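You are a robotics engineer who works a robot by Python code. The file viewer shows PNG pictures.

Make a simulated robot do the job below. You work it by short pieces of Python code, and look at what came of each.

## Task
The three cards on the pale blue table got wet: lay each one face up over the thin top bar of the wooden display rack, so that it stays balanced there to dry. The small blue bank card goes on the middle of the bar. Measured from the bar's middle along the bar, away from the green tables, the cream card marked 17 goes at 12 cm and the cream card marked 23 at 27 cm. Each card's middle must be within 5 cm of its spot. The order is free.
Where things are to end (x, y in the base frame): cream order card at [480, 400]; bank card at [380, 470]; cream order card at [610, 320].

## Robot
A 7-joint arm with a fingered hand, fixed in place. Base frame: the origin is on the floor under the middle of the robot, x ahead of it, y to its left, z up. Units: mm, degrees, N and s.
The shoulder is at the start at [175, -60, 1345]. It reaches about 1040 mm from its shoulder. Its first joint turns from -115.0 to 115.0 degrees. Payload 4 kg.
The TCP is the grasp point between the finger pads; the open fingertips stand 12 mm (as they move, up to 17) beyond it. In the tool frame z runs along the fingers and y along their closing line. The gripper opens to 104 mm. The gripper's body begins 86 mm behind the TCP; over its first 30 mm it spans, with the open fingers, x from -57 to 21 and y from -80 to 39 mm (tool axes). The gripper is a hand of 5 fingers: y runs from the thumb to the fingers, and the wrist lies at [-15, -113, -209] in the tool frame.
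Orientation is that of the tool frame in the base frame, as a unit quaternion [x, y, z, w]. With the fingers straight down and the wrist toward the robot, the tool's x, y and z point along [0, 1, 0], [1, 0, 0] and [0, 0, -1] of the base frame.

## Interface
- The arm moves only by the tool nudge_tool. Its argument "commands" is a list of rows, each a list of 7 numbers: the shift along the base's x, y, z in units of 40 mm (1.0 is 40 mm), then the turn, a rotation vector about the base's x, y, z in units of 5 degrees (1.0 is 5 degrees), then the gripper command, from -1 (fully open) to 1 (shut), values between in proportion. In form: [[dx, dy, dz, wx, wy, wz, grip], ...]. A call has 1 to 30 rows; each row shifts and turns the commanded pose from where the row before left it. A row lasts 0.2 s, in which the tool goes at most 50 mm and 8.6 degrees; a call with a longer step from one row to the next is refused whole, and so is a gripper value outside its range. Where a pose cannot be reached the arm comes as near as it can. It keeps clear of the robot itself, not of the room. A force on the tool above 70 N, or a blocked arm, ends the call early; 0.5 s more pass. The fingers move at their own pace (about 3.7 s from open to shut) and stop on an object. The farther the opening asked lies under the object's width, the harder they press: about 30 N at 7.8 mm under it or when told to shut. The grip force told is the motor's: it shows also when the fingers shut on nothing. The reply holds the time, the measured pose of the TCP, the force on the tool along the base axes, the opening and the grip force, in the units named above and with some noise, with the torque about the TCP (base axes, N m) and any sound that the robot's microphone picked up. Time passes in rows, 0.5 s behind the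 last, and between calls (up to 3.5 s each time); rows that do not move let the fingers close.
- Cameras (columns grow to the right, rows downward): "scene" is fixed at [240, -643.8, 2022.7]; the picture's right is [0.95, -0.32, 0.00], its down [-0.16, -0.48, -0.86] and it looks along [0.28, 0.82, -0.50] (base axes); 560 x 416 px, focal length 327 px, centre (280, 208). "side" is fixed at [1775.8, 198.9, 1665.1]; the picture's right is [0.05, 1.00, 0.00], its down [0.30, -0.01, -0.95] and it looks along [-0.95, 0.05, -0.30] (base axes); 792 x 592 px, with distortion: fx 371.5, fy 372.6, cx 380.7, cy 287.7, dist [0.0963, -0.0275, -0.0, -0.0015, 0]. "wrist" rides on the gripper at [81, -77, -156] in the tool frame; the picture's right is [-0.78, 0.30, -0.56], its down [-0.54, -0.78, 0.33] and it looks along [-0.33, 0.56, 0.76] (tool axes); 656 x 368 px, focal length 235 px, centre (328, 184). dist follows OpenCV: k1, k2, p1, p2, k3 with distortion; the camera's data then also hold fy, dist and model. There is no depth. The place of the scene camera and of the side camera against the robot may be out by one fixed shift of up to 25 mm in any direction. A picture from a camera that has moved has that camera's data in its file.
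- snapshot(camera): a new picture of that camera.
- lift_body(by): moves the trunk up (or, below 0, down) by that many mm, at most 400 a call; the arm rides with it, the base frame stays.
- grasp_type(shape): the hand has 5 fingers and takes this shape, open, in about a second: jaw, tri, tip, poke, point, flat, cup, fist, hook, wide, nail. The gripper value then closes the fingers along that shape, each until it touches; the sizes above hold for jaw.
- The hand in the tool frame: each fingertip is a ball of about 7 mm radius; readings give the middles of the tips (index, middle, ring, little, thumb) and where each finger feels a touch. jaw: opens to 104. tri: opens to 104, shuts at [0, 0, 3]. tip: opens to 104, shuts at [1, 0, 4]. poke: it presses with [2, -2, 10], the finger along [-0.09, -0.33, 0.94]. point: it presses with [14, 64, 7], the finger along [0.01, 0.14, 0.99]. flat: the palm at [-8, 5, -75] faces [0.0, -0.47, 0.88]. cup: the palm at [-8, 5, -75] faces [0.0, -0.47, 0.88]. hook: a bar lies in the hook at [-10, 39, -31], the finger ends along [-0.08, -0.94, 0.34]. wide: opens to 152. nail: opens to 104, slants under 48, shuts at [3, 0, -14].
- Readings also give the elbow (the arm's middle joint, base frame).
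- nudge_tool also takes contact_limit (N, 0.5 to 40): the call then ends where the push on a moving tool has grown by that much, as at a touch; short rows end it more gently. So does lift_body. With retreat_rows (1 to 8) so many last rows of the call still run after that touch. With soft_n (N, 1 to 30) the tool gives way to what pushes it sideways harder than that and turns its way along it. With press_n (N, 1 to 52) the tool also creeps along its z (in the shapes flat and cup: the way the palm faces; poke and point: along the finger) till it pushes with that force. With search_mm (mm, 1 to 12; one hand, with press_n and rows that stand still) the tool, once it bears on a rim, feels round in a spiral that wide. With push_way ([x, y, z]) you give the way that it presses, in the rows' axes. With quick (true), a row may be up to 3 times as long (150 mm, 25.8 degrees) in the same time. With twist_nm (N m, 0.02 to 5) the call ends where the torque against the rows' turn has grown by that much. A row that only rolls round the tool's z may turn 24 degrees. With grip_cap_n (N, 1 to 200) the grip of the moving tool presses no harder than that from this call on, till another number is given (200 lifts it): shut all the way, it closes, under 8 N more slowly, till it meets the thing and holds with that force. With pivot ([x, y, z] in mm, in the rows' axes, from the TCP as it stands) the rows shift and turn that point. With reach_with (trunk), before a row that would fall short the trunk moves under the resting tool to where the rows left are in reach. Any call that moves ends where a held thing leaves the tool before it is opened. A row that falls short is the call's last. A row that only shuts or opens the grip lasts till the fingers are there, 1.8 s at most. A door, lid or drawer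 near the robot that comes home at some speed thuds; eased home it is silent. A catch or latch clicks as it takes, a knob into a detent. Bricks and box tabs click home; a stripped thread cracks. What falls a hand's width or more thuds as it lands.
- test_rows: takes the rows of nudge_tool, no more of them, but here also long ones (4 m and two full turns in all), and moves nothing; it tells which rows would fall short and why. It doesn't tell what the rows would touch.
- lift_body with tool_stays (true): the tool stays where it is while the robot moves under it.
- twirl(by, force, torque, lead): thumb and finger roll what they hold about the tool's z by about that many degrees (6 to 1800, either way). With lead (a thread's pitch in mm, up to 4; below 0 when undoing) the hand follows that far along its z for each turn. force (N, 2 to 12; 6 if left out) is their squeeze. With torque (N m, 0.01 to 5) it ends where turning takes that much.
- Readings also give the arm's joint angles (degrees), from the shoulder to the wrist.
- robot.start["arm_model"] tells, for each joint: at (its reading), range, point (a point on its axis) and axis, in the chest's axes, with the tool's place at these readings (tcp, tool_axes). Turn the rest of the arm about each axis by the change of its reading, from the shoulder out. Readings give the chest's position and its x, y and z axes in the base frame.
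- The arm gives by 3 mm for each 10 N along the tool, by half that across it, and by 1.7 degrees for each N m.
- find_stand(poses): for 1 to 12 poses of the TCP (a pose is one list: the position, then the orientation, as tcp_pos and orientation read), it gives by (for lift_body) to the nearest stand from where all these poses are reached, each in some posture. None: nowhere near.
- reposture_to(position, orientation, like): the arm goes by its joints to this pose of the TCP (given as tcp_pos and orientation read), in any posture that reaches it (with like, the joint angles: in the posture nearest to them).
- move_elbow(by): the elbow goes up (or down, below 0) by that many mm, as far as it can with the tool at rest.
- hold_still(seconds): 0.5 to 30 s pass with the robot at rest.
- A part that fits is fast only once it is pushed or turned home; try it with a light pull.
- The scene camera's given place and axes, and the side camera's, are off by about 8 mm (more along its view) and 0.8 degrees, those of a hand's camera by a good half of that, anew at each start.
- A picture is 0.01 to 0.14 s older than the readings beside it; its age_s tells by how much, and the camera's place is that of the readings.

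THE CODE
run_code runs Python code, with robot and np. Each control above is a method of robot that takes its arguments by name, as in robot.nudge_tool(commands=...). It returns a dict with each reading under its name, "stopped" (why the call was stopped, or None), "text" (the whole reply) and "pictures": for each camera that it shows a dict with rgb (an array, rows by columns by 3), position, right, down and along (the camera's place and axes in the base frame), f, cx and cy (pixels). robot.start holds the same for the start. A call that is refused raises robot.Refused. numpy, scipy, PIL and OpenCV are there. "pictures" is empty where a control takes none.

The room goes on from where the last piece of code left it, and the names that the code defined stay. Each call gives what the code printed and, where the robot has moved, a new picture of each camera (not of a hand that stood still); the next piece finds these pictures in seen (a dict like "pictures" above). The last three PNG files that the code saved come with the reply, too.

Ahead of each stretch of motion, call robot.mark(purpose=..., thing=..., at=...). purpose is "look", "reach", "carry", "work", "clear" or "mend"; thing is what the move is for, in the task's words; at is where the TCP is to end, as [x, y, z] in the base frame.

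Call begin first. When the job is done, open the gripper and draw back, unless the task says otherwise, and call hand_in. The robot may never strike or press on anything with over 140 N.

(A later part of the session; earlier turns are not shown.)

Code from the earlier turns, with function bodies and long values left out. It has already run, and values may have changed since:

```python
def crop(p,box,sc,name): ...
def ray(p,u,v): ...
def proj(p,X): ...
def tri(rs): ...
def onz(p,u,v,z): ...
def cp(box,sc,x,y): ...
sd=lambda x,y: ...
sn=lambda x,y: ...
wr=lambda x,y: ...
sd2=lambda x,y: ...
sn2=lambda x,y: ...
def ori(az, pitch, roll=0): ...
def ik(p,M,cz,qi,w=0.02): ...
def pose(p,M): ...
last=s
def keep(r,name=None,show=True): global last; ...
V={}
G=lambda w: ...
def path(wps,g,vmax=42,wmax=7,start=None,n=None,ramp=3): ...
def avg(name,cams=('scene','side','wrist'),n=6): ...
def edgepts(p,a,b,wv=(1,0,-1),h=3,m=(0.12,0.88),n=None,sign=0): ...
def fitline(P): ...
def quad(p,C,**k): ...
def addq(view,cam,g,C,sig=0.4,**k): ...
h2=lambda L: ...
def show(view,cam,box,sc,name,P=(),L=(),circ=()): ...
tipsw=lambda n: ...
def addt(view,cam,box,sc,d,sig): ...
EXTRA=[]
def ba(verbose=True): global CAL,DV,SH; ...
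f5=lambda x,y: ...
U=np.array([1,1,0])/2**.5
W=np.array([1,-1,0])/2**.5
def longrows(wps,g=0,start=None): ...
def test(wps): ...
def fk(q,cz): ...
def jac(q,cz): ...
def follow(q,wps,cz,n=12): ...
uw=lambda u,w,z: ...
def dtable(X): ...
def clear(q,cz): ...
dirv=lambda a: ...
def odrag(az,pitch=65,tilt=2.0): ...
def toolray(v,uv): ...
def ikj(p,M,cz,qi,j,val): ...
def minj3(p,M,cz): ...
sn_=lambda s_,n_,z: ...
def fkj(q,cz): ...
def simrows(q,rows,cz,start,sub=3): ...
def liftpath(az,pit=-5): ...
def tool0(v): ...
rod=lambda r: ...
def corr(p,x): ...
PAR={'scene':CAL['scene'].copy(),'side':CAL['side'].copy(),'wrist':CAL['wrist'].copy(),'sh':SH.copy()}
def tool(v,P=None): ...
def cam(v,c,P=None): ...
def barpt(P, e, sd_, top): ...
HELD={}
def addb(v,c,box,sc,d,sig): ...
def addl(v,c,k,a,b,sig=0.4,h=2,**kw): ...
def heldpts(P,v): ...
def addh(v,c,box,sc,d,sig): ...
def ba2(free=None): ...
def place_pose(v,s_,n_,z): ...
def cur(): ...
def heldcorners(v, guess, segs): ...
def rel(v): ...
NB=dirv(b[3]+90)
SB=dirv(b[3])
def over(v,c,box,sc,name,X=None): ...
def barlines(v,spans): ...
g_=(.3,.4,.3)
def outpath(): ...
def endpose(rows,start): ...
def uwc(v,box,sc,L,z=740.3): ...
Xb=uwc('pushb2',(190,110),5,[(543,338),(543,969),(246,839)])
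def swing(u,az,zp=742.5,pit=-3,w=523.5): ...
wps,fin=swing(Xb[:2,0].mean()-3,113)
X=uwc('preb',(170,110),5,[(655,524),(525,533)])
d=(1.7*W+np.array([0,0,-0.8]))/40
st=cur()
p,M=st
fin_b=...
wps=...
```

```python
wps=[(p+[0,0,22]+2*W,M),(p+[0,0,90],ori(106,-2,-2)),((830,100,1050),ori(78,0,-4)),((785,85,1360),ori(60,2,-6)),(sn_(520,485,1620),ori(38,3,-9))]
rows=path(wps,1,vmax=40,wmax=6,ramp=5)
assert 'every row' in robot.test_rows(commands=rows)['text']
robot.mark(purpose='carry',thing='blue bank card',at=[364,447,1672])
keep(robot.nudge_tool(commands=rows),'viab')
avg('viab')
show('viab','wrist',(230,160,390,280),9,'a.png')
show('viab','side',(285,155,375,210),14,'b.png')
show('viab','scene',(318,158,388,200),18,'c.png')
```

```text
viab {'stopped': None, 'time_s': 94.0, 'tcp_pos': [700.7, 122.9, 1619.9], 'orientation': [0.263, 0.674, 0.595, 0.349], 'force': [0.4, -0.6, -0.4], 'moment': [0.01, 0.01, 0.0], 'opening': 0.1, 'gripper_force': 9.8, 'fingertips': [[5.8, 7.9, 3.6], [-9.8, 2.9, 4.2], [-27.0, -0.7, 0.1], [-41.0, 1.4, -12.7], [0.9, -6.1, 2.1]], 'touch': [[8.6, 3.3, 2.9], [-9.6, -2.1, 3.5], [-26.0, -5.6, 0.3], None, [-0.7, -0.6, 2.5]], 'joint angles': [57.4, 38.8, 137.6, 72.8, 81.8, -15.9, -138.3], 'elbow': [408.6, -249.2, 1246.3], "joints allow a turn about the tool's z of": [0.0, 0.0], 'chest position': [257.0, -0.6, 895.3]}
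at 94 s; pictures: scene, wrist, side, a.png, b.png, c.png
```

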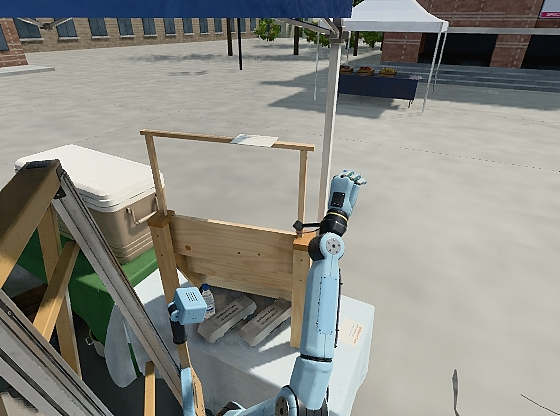

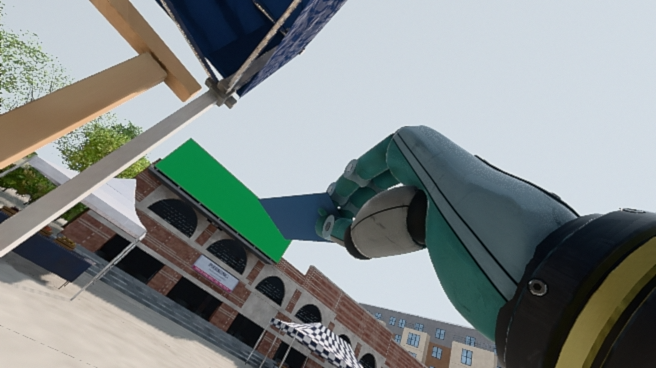

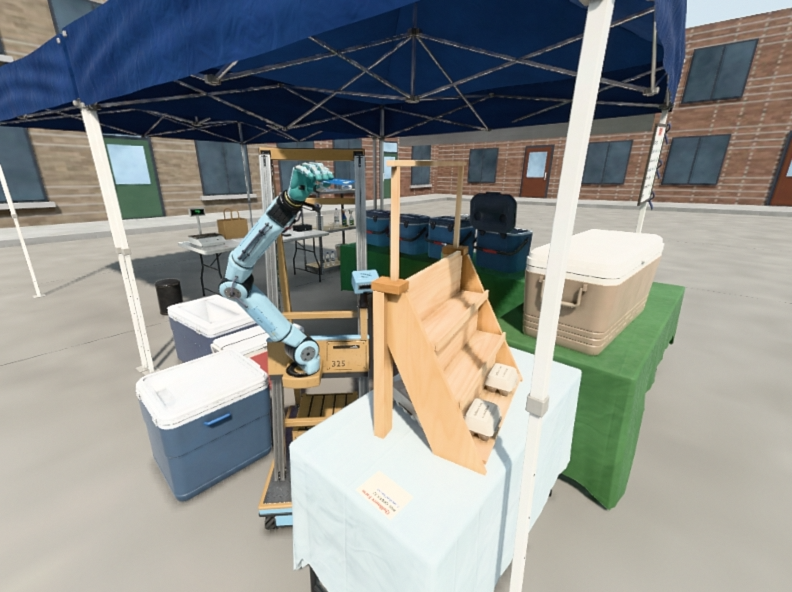

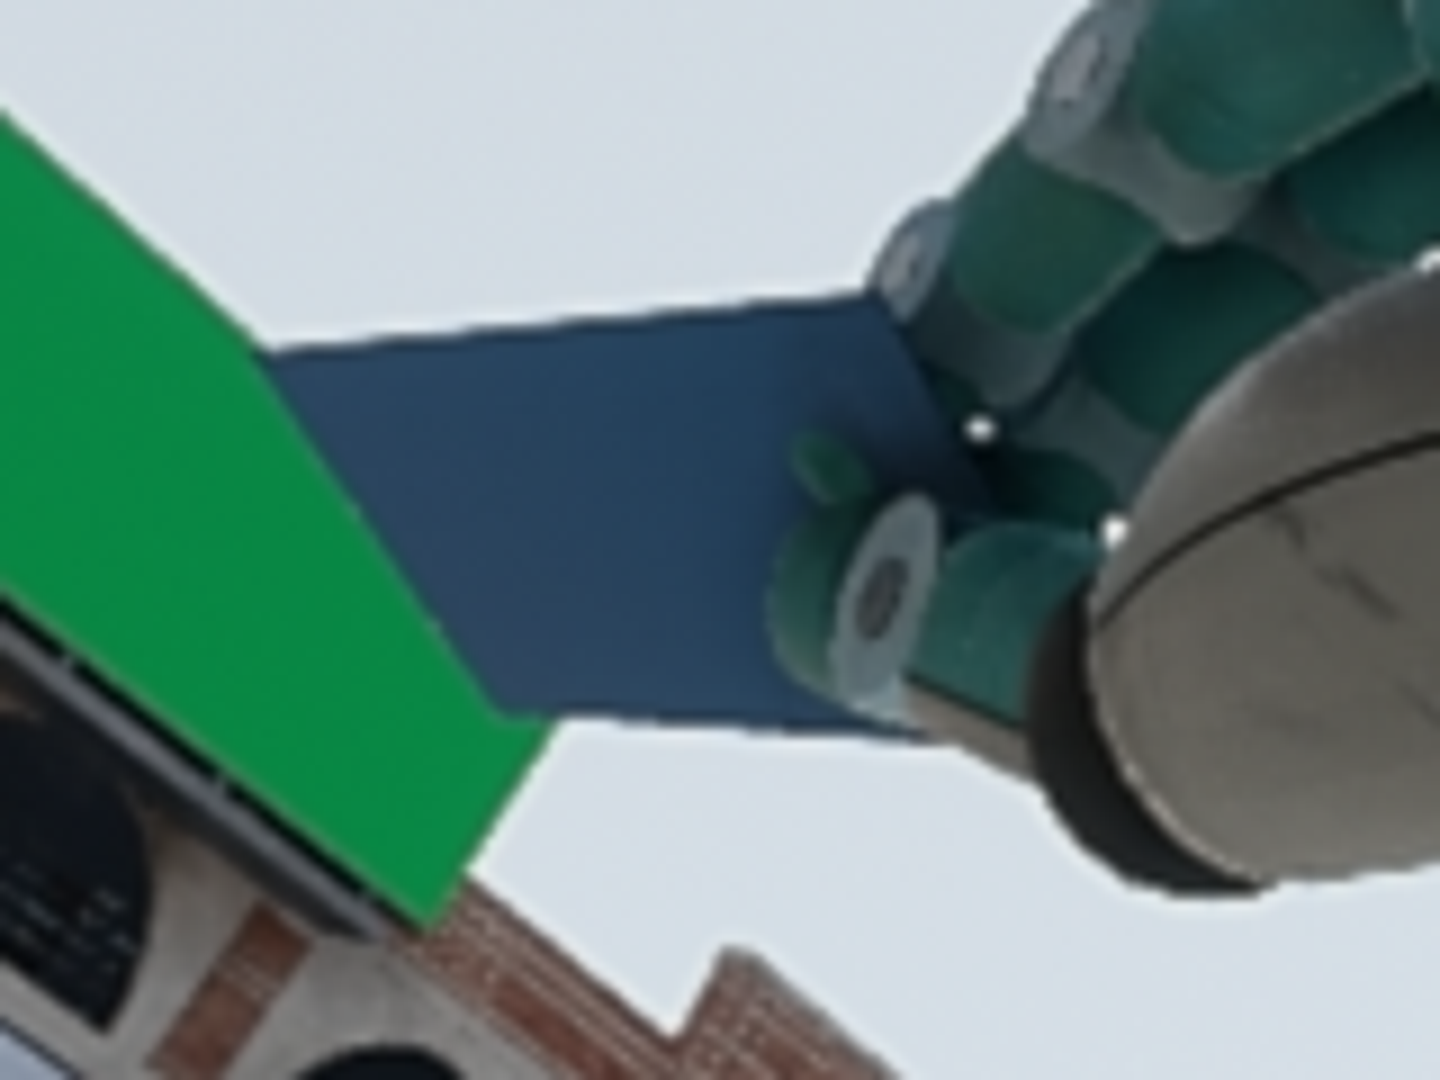

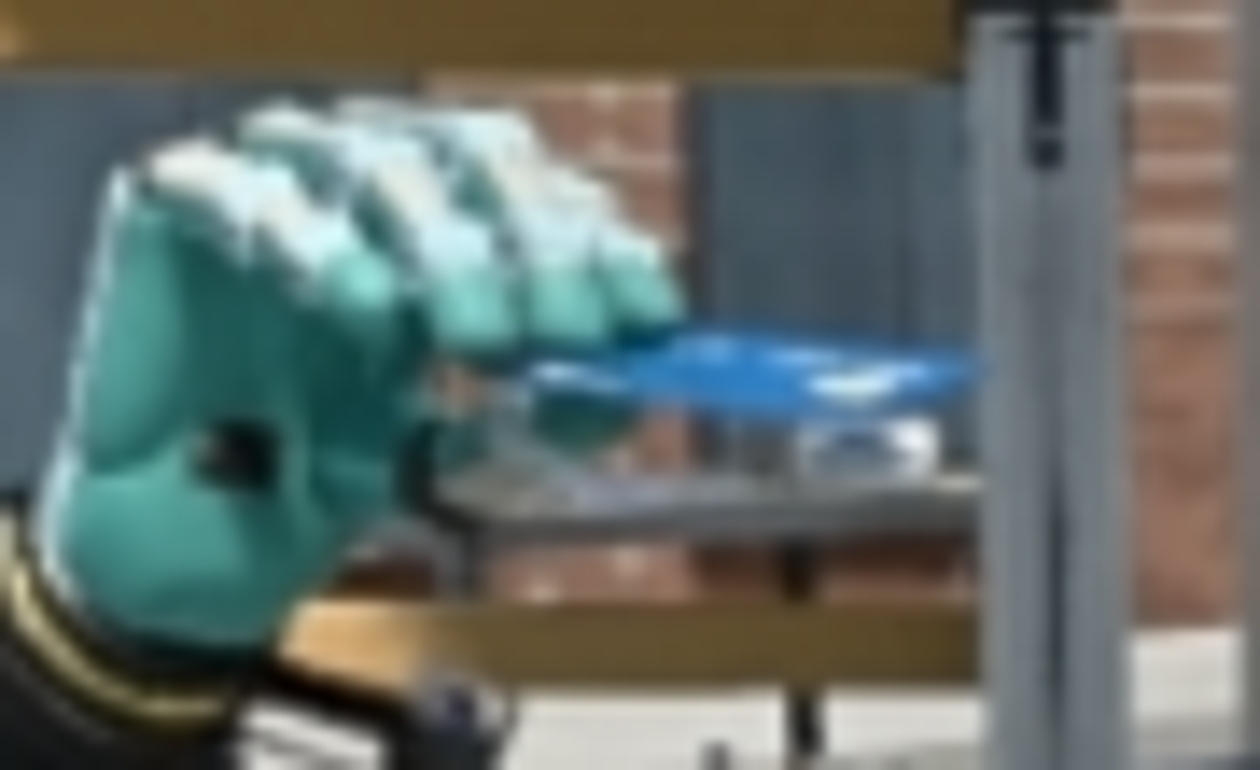

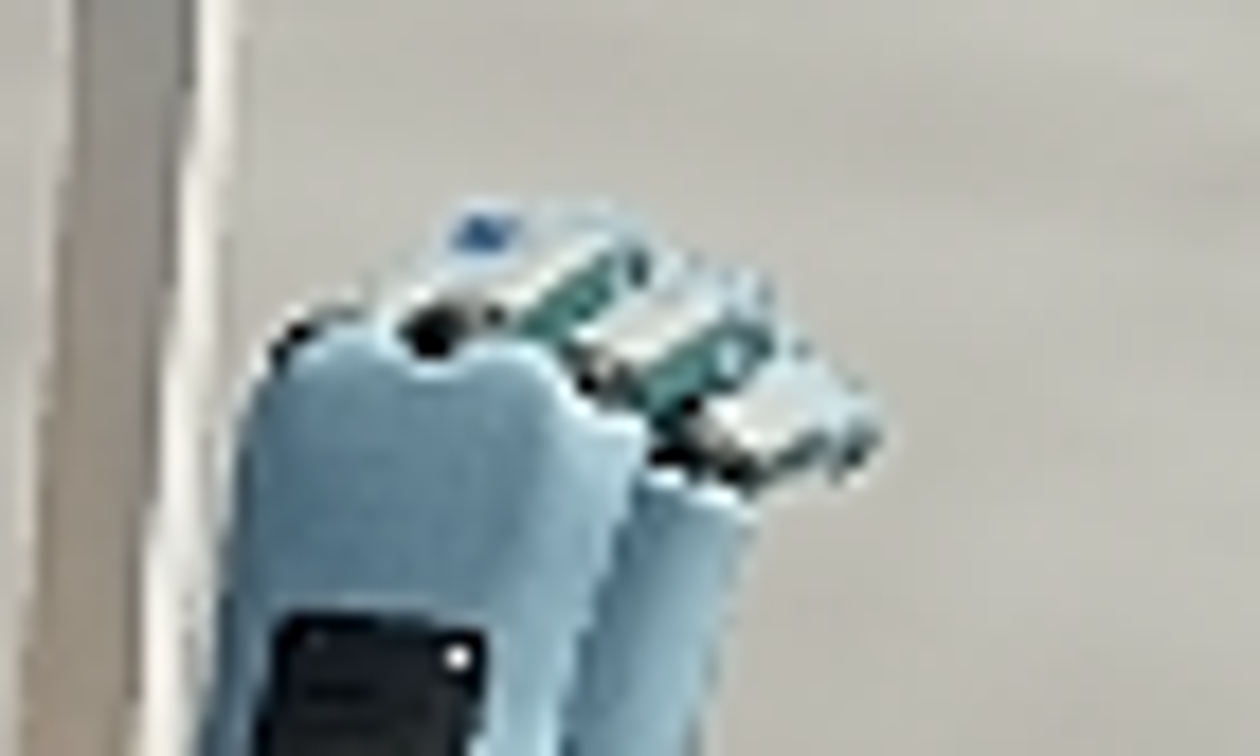

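```python
def barlines(v,spans):
    c=cam(v,'wrist')
    for k,u0,u1,wv in spans:
        e0=(tool(v)[0]@SB-PAR['bar'][:3]@SB)/320
        a,b=proj(c,[barpt(PAR,e0-0.6,*k),barpt(PAR,e0+.2,*k)]); f=lambda u:a+(b-a)*(u-a[0])/(b[0]-a[0])
        addl(v,'wrist',k,f(u0),f(u1),wv=wv,h=4)
barlines('viab',[((-1,1),132,195,g_),((1,0),100,132,g_)])
HELD['viab']=dict(size=(54,85.6),touch=(-0.3,0.2,3)); PAR['h_viab']=np.array([12,4,32,-3,22,13.])
addh('viab','wrist',(230,160),9,{1:(262,357),2:(500,712),4:(872,294)},0.4)
addh('viab','wrist',(230,160),9,{3:(1156,757)},1.2)
addh('viab','side',(285,155),14,{1:(988,366),2:(850,422)},0.8)
addh('viab','side',(285,155),14,{4:(690,331)},1.5)
ba2(lambda k:k in('h_viab','dv_viab'))
X=rel('viab')
over('viab','wrist',(80,0,400,280),4,'a.png',X)
wps=[place_pose('viab',420,550,1685),place_pose('viab',300,555,1700),place_pose('viab',150,558,1700),place_pose('viab',78,578,1697),place_pose('viab',62,605,1688)]
rows=path(wps,1,vmax=30,ramp=4)
print(len(rows),robot.test_rows(commands=rows)['text'])
Q,e=simrows(last['joint angles'],rows,895,cur()); print(Q[::3],Q[-1],e)
```

```text
viab wrist (-1, 1) line rms 0.06 shift [0.9, 0.6]
viab wrist (1, 0) line rms 0.08 shift [1.3, 1.2]
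rms 0.66 [(('hi', 'wrist', 'A2'), 2.4), (('pushA1', 'wrist', 'B1'), 2.8), (('start', 'wrist', 4), 2.8), (('overA', 'side', 2), 2.3), (('viab', 'wrist', 'h', 2), 2.3), (('viab', 'wrist', 'h', 3), 2.9), (('viab', 'side', 'h', 4), 2.6)]
h_viab [9.55, 1.36, 32.38, 0.63, 20.32, 16.36] +- [0.3 0.4 0.8 0.4 0.3 0.8]
corners s [423.5 476.9 479.2 425.8] n [ -46.4  -45.5 -130.9 -131.8] z [-52.9 -60.9 -55.6 -47.6] centre [ 719.8  151.  1617.4] off n -88.6 dv [ 0.1  0.1 -0.7  0.  -0.  -0. ]
20 every row is in reach
fingertips at the last pose, as now bent (base frame): [[359.0, 455.0, 1692.0], [369.0, 442.0, 1692.0], [376.0, 426.0, 1694.0], [374.0, 407.0, 1699.0], [363.0, 448.0, 1680.0]]
[[  56.9   38.4  137.2   72.1   82.2  -15.7 -138.9]
 [  53.    32.1  135.4   66.    81.2  -15.  -139.6]
 [  50.9   25.4  136.6   63.5   72.6  -17.5 -131.7]
 [  51.5   19.8  142.2   63.5   69.   -24.8 -126.7]
 [  50.2   14.2  147.    62.6   67.   -32.5 -124.5]
 [  47.8    5.5  146.6   57.    69.3  -36.8 -123.9]
 [  51.8   -3.8  142.1   50.4   76.   -33.6 -120.5]] [  52.6   -4.7  141.6   50.    76.5  -33.1 -119.6] 0.0009136545805044854
at 94 s; pictures: scene, wrist, side, a.png
```

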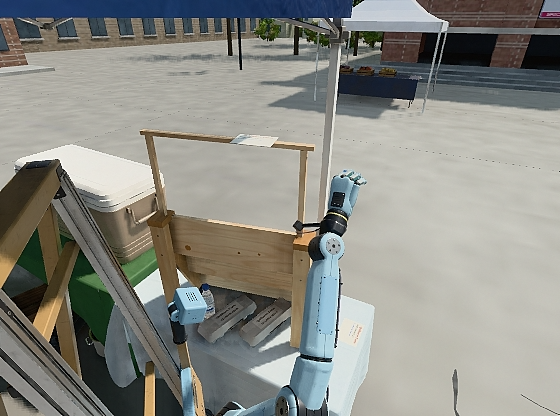

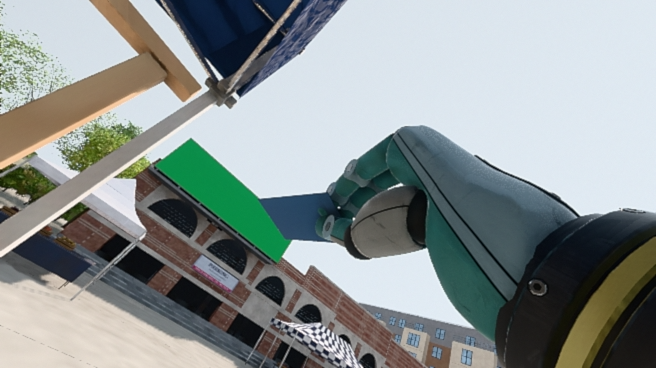

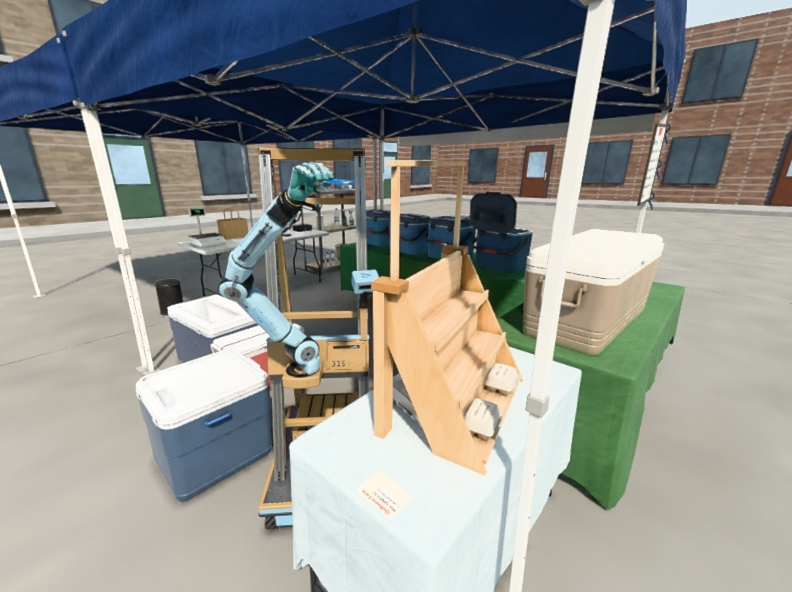

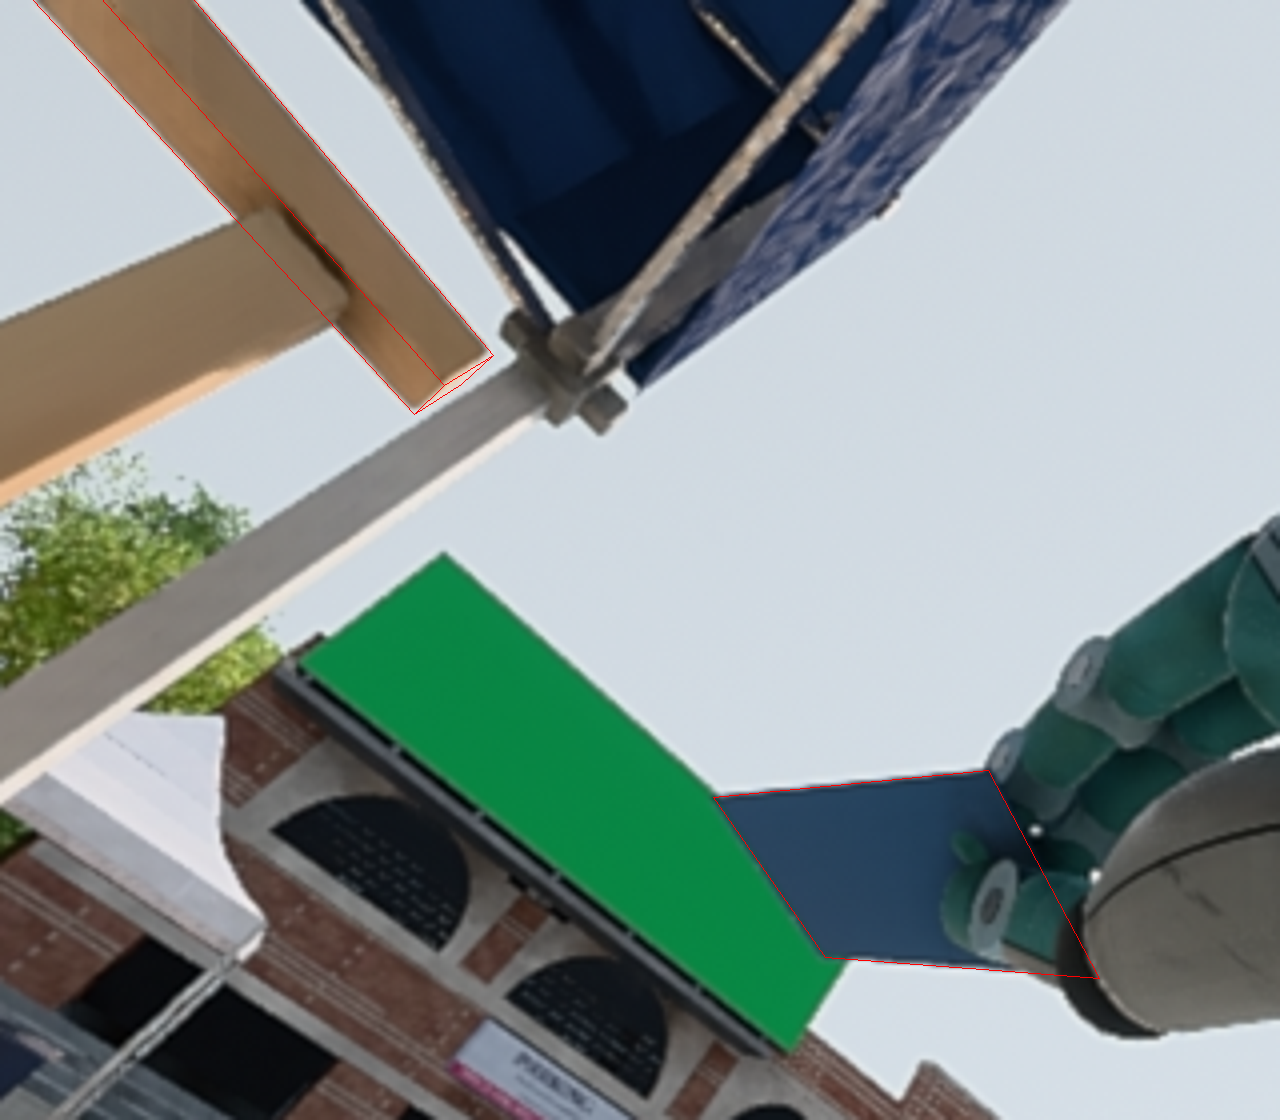

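```python
keep(robot.nudge_tool(commands=rows),'aboveb')
avg('aboveb')
p,M=tool('aboveb'); X=p+heldpts(PAR,'viab')@M.T
over('aboveb','wrist',(220,150,400,300),7,'a.png',X)
show('aboveb','side',(385,130,475,185),14,'b.png')
show('aboveb','scene',(190,108,260,150),18,'c.png')
print(X[:,2]-PAR['bar'][2],(X.mean(0)-PAR['bar'][:3])@NB)
```

```text
aboveb {'stopped': None, 'time_s': 99.4, 'tcp_pos': [361.9, 447.5, 1686.7], 'orientation': [0.218, 0.65, 0.601, 0.41], 'force': [-1.3, -0.8, -0.5], 'moment': [-0.03, -0.01, -0.04], 'opening': 0.1, 'gripper_force': 9.6, 'fingertips': [[5.8, 7.9, 3.6], [-9.8, 2.9, 4.2], [-27.0, -0.7, 0.1], [-41.0, 1.4, -12.7], [0.7, -5.4, 3.4]], 'touch': [[7.8, 1.6, 2.7], [-9.3, -1.9, 4.3], [-24.9, -5.8, 0.6], None, [-0.4, 0.1, 2.7]], 'joint angles': [32.2, -7.6, 113.4, 50.1, 83.0, -29.5, -117.9], 'elbow': [218.3, 10.1, 1315.4], "joints allow a turn about the tool's z of": [30.0, -10.0], 'chest position': [258.1, 0.3, 893.9]}
[15.5 15.2 15.5 15.7] -1.2361152054586488
at 99 s; pictures: scene, wrist, side, a.png, b.png, c.png
```

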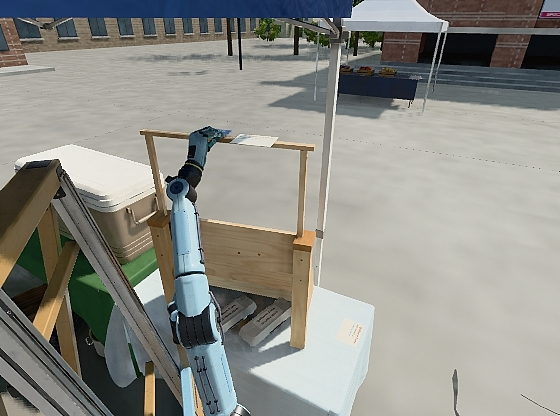

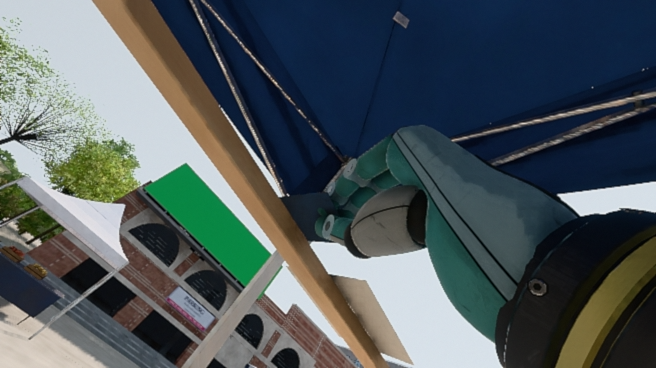

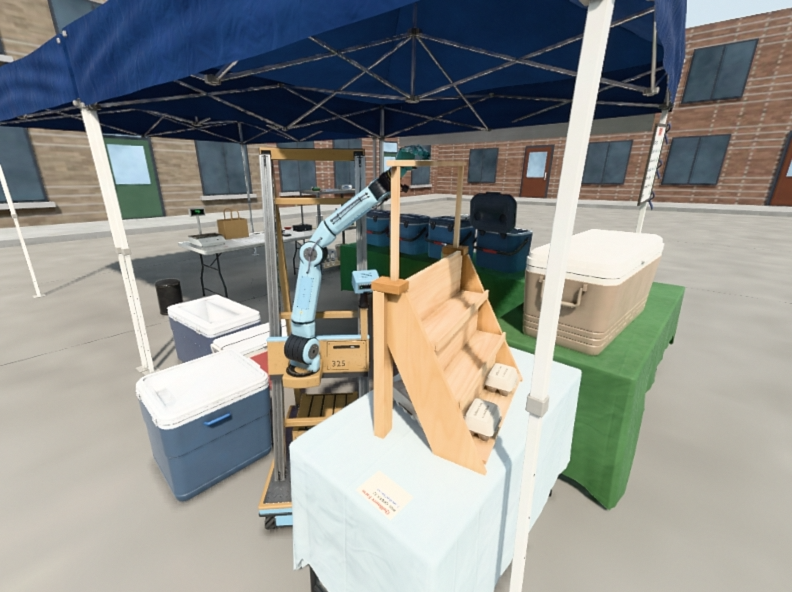

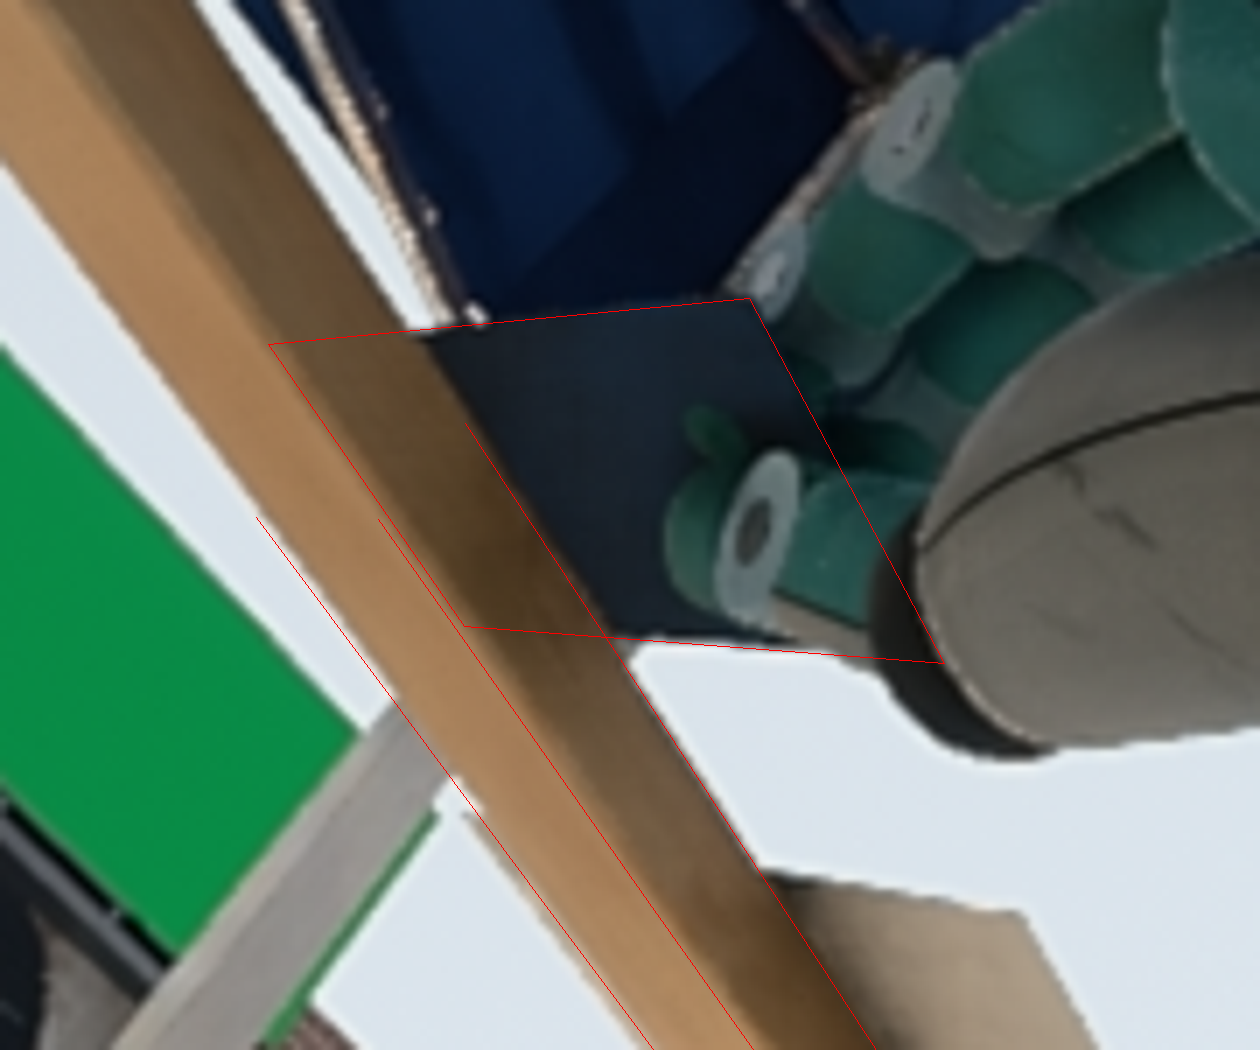

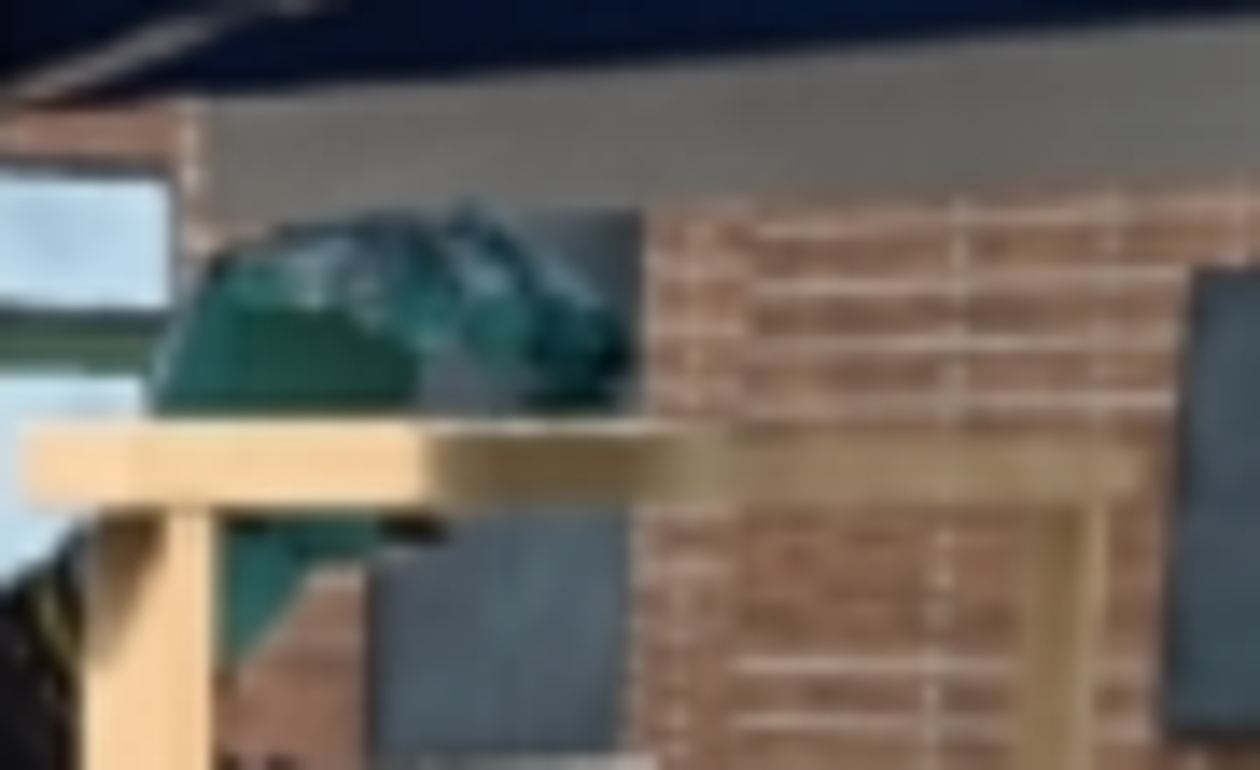

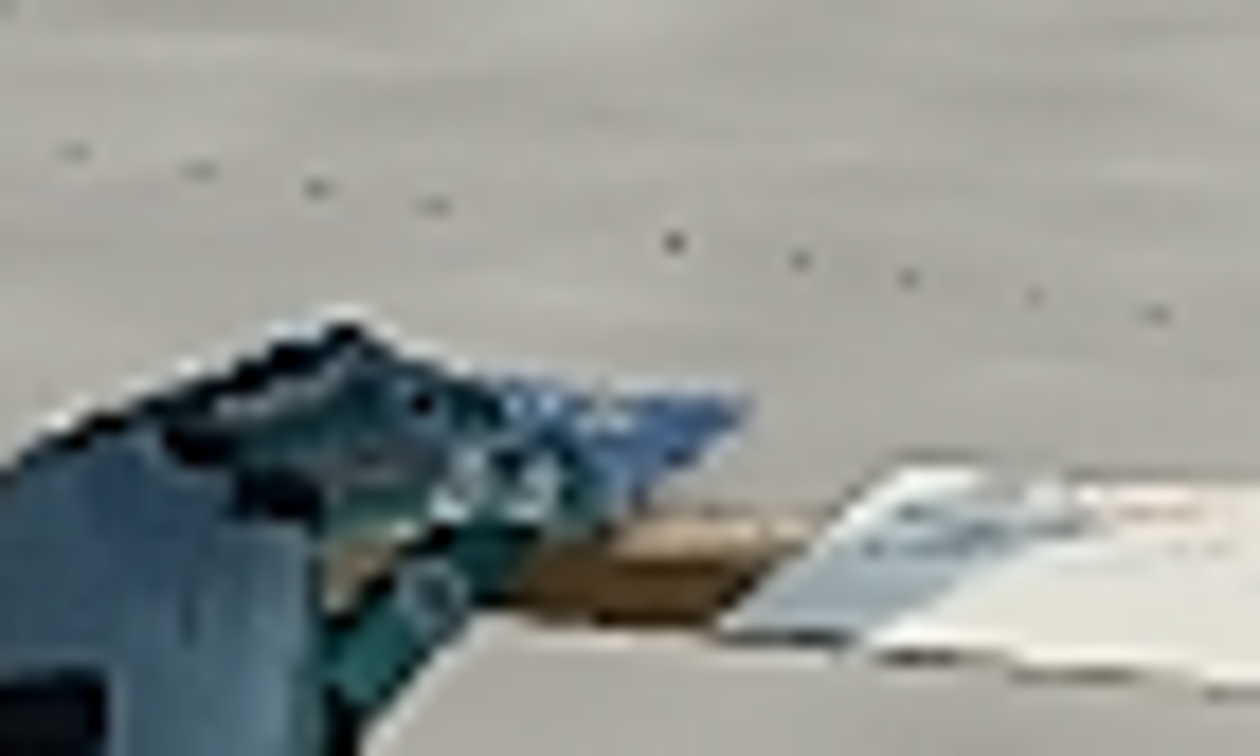

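```python
barlines('aboveb',[((-1,1),225,272,g_),((-1,1),313,326,g_),((1,0),105,265,g_),((1,0),292,340,g_)])
HELD['aboveb']=dict(size=(54,85.6),touch=(-0.3,0.2,3)); PAR['h_aboveb']=PAR['h_viab'].copy()
EXTRA.append(lambda P,C:(P['h_aboveb']-P['h_viab'])/[.2,.3,.2,.4,.2,.3])
addh('aboveb','scene',(190,108),18,{2:(770,400)},0.6)
ba2(lambda k:k in('h_viab','dv_viab','h_aboveb','dv_aboveb','bar','dv_lowA','dv_aboveA','dv_viaA'))
X=rel('aboveb')
b=PAR['bar']; NB=dirv(b[3]+90);SB=dirv(b[3]); nb=b[:3]@NB; zb=b[2]
c=cam('aboveb','wrist')
for uv in (cp((220,150),7,1020,912),(413,365)):
    Y=onz(c,*uv,zb+.2)-b[:3]; print('card17 corner',Y@SB,Y@NB)
off=(X.mean(0)-b[:3])@NB
if abs(off)<4:
    tg=place_pose('aboveb',63,nb,zb+1.0)
    cmdb=tg[0]-tool('aboveb')[0]; print(cmdb@NB,cmdb)
    keep(robot.nudge_tool(commands=path([tg],1,vmax=4,ramp=3,start=tool('aboveb'))),'lowb')
    avg('lowb')
    p,M=tool('lowb'); X=p+heldpts(PAR,'aboveb')@M.T
    over('lowb','wrist',(220,150,400,300),7,'a.png',X)
    show('lowb','side',(385,130,475,185),14,'b.png')
    show('lowb','scene',(190,108,260,150),18,'c.png')
    print(X[:,2]-zb,X.mean(0)@NB-nb)
```

```text
aboveb wrist (-1, 1) line rms 0.9 shift [3.3, 0.0]
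aboveb wrist (-1, 1) line rms 0.05 shift [0.4, 0.3]
aboveb wrist (1, 0) line rms 0.05 shift [1.5, 1.0]
aboveb wrist (1, 0) line rms 0.15 shift [-1.8, -0.7]
rms 0.72 [(('hi', 'wrist', 'A2'), 2.4), (('pushA1', 'wrist', 'B1'), 2.8), (('start', 'wrist', 4), 2.8), (('overA', 'side', 2), 2.3), (('aboveb', 'wrist', (-1, 1), 'line'), 4.5), (('aboveb', 'wrist', (1, 0), 'line'), 4.0), (('viab', 'wrist', 'h', 2), 2.3), (('viab', 'wrist', 'h', 3), 3.0), (('viab', 'side', 'h', 4), 2.6)]
bar [389.1, 470.24, 1671.58, -32.81, 640.4, 22.73, 15.32] +- [0.8 0.8 0.4 0.1 1.9 0.9 0.4]
h_viab [9.53, 1.35, 32.43, 0.61, 20.29, 16.45] +- [0.3 0.3 0.7 0.3 0.3 0.8]
h_aboveb [9.53, 1.3, 32.43, 0.59, 20.28, 16.45] +- [0.4 0.3 0.7 0.5 0.4 0.8]
corners s [-34.2  19.8  19.4 -34.6] n [ 42.4  42.2 -43.4 -43.2] z [15.6 15.4 15.6 15.8] centre [ 382.6  473.9 1687.2] off n -0.5 dv [ 0.3  0.1  0.1 -0.  -0.1 -0.1]
card17 corner 42.66593806864009 -50.43798766640772
card17 corner 180.75129507594116 -50.709433853702514
0.4636647460970073 [ -1.2   1.3 -14.7]
lowb {'stopped': None, 'time_s': 101.1, 'tcp_pos': [357.8, 446.6, 1672.5], 'orientation': [0.215, 0.65, 0.601, 0.412], 'force': [-0.4, -0.6, -0.5], 'moment': [-0.01, -0.01, -0.01], 'opening': 0.1, 'gripper_force': 9.8, 'fingertips': [[5.8, 7.9, 3.6], [-10.9, 3.8, 4.2], [-26.8, -1.0, 0.0], [-41.0, 1.4, -12.7], [0.7, -5.4, 3.4]], 'touch': [[8.1, 2.2, 2.8], [-9.3, -1.8, 4.1], [-25.2, -6.1, 0.3], None, [-0.9, -0.2, 2.7]], 'joint angles': [25.8, -4.7, 113.0, 55.0, 73.3, -33.1, -113.4], 'elbow': [227.5, -4.8, 1317.8], "joints allow a turn about the tool's z of": [40.0, -10.0], 'chest position': [258.1, 0.2, 893.9]}
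[1.5 1.5 1.3 1.3] -2.1007957296137647
at 101 s; pictures: scene, wrist, side, a.png, b.png, c.png
```

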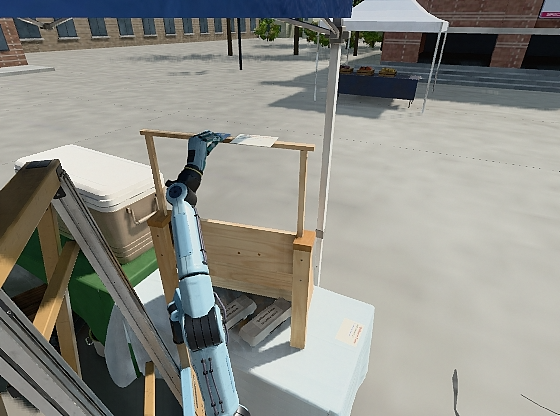

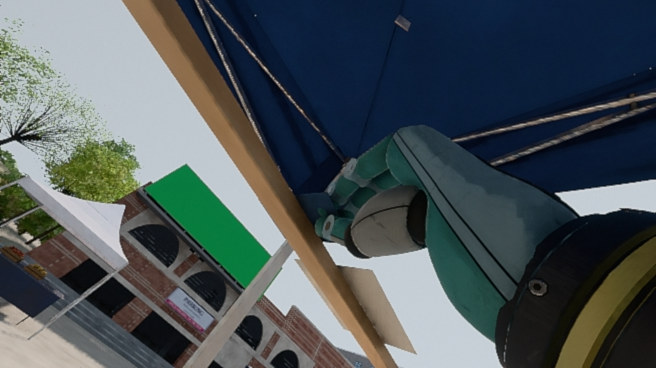

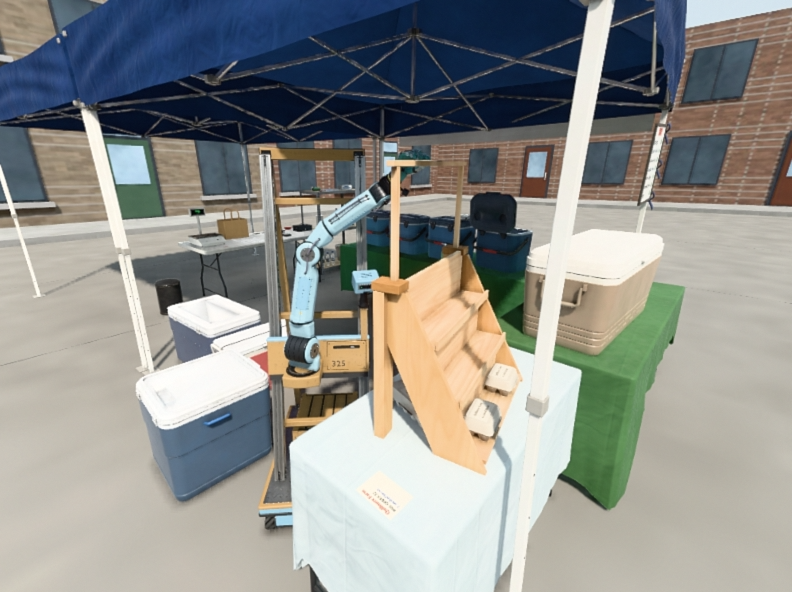

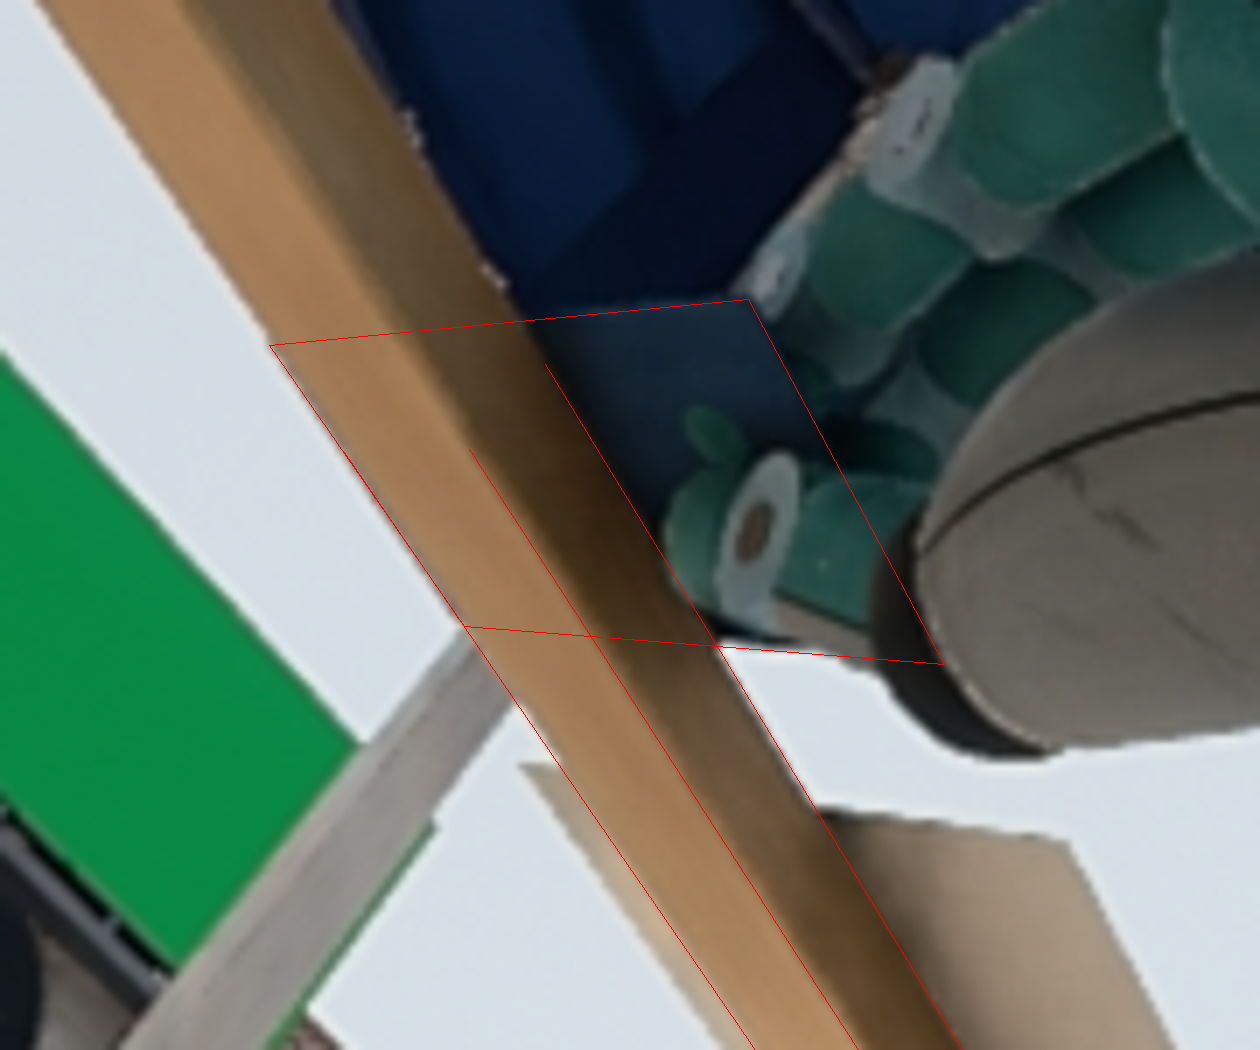

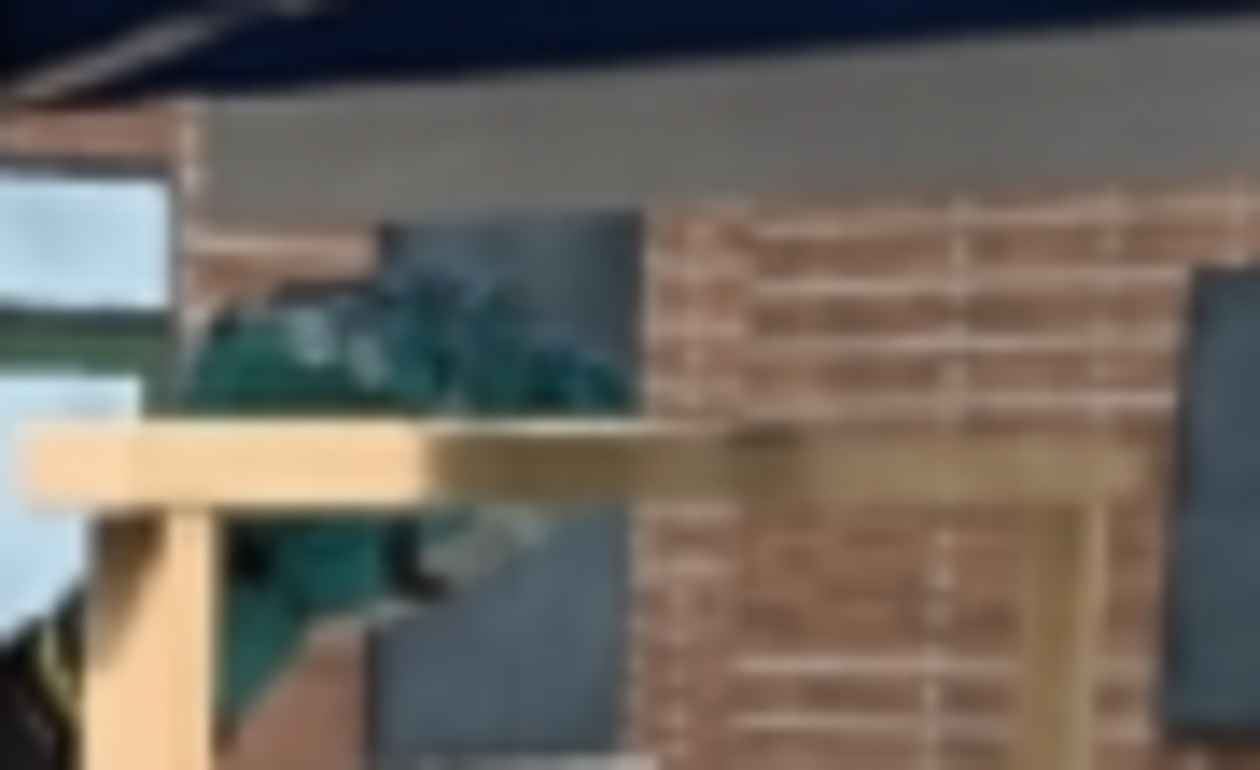

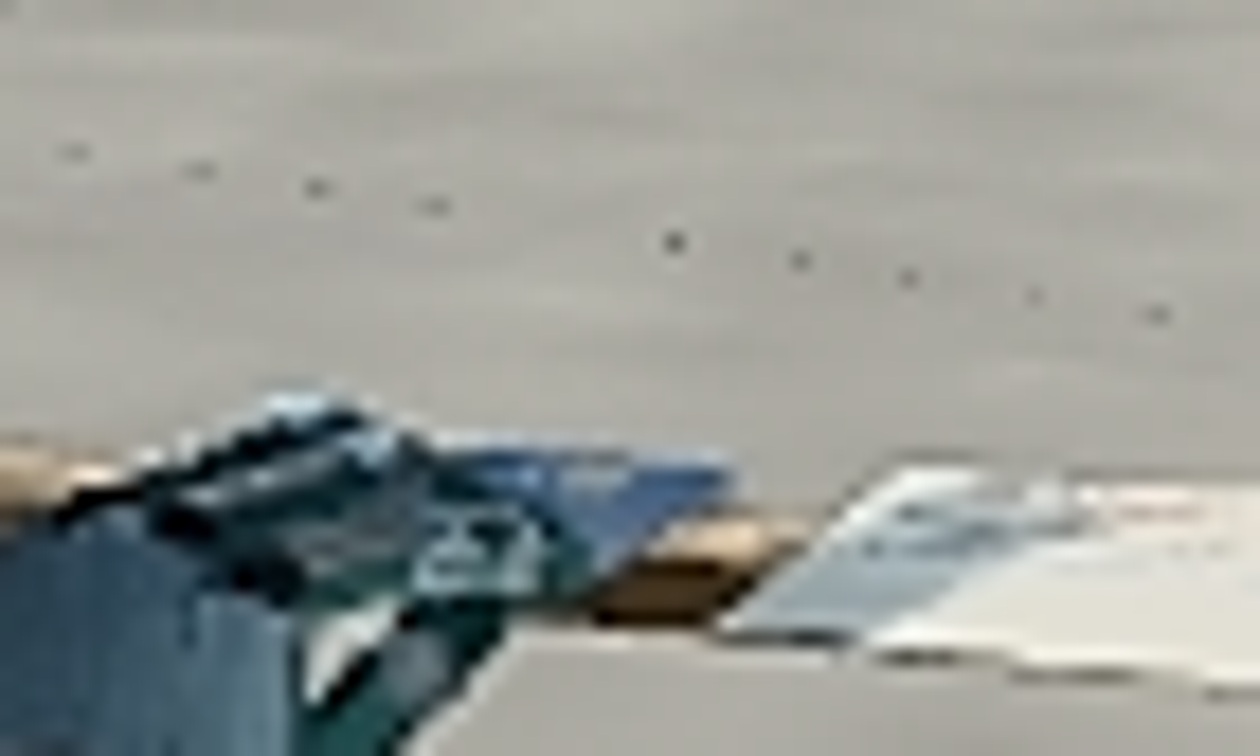

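```python
c=cam('lowb','wrist')
for xy in ((516,762),(1068,843)):
    Y=onz(c,*cp((220,150),7,*xy),zb+.2)-b[:3]; print('card17 corner',Y@SB,Y@NB)
d=(1.2*NB+np.array([0,0,-0.7]))/2/40
keep(robot.nudge_tool(commands=[[*map(float,d),0,0,0,1]]*2),'setb')
robot.mark(purpose='clear',thing='blue bank card',at=[float(x) for x in cur()[0]-42*NB])
keep(robot.nudge_tool(commands=[[0,0,0,0,0,0,G(28)]]),'relb')
avg('relb')
over('relb','wrist',(220,150,400,300),7,'a.png')
show('relb','side',(385,130,475,185),14,'b.png')
show('relb','scene',(190,108,260,150),18,'c.png')
```

```text
card17 corner 46.154403058346794 48.91086634808246
card17 corner 45.635968757841134 -50.403055348406475
setb {'stopped': None, 'time_s': 102.0, 'tcp_pos': [360.2, 448.9, 1670.5], 'orientation': [0.217, 0.649, 0.601, 0.413], 'force': [-0.2, -0.6, 0.7], 'moment': [0.01, -0.01, -0.01], 'opening': 0.1, 'gripper_force': 9.9, 'fingertips': [[5.8, 7.9, 3.6], [-10.9, 3.8, 4.2], [-26.8, -1.0, 0.0], [-41.0, 1.4, -12.7], [0.7, -5.4, 3.4]], 'touch': [[7.7, 3.2, 3.0], [-8.8, -2.3, 4.1], None, None, [-1.3, 0.1, 3.4]], 'joint angles': [25.8, -4.7, 112.9, 55.3, 72.8, -33.1, -112.8], 'elbow': [227.5, -4.8, 1317.8], "joints allow a turn about the tool's z of": [40.0, -10.0], 'chest position': [258.1, 0.2, 893.9]}
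relb {'stopped': None, 'time_s': 103.5, 'tcp_pos': [360.1, 449.1, 1670.3], 'orientation': [0.216, 0.649, 0.6, 0.414], 'force': [-0.1, 0.4, -0.6], 'mean force': [0.0, -0.1, 0.33], 'moment': [0.02, -0.01, -0.02], 'opening': 27.5, 'gripper_force': 0.0, 'fingertips': [[6.3, 20.5, 3.8], [-10.8, 20.7, 3.9], [-27.0, 21.0, 0.0], [-42.0, 22.7, -12.1], [0.3, -22.6, 3.3]], 'joint angles': [25.8, -4.7, 112.9, 55.3, 72.9, -33.1, -112.9], 'elbow': [227.5, -4.8, 1317.8], "joints allow a turn about the tool's z of": [40.0, -10.0], 'chest position': [258.1, 0.2, 893.9]}
at 104 s; pictures: scene, wrist, side, a.png, b.png, c.png
```

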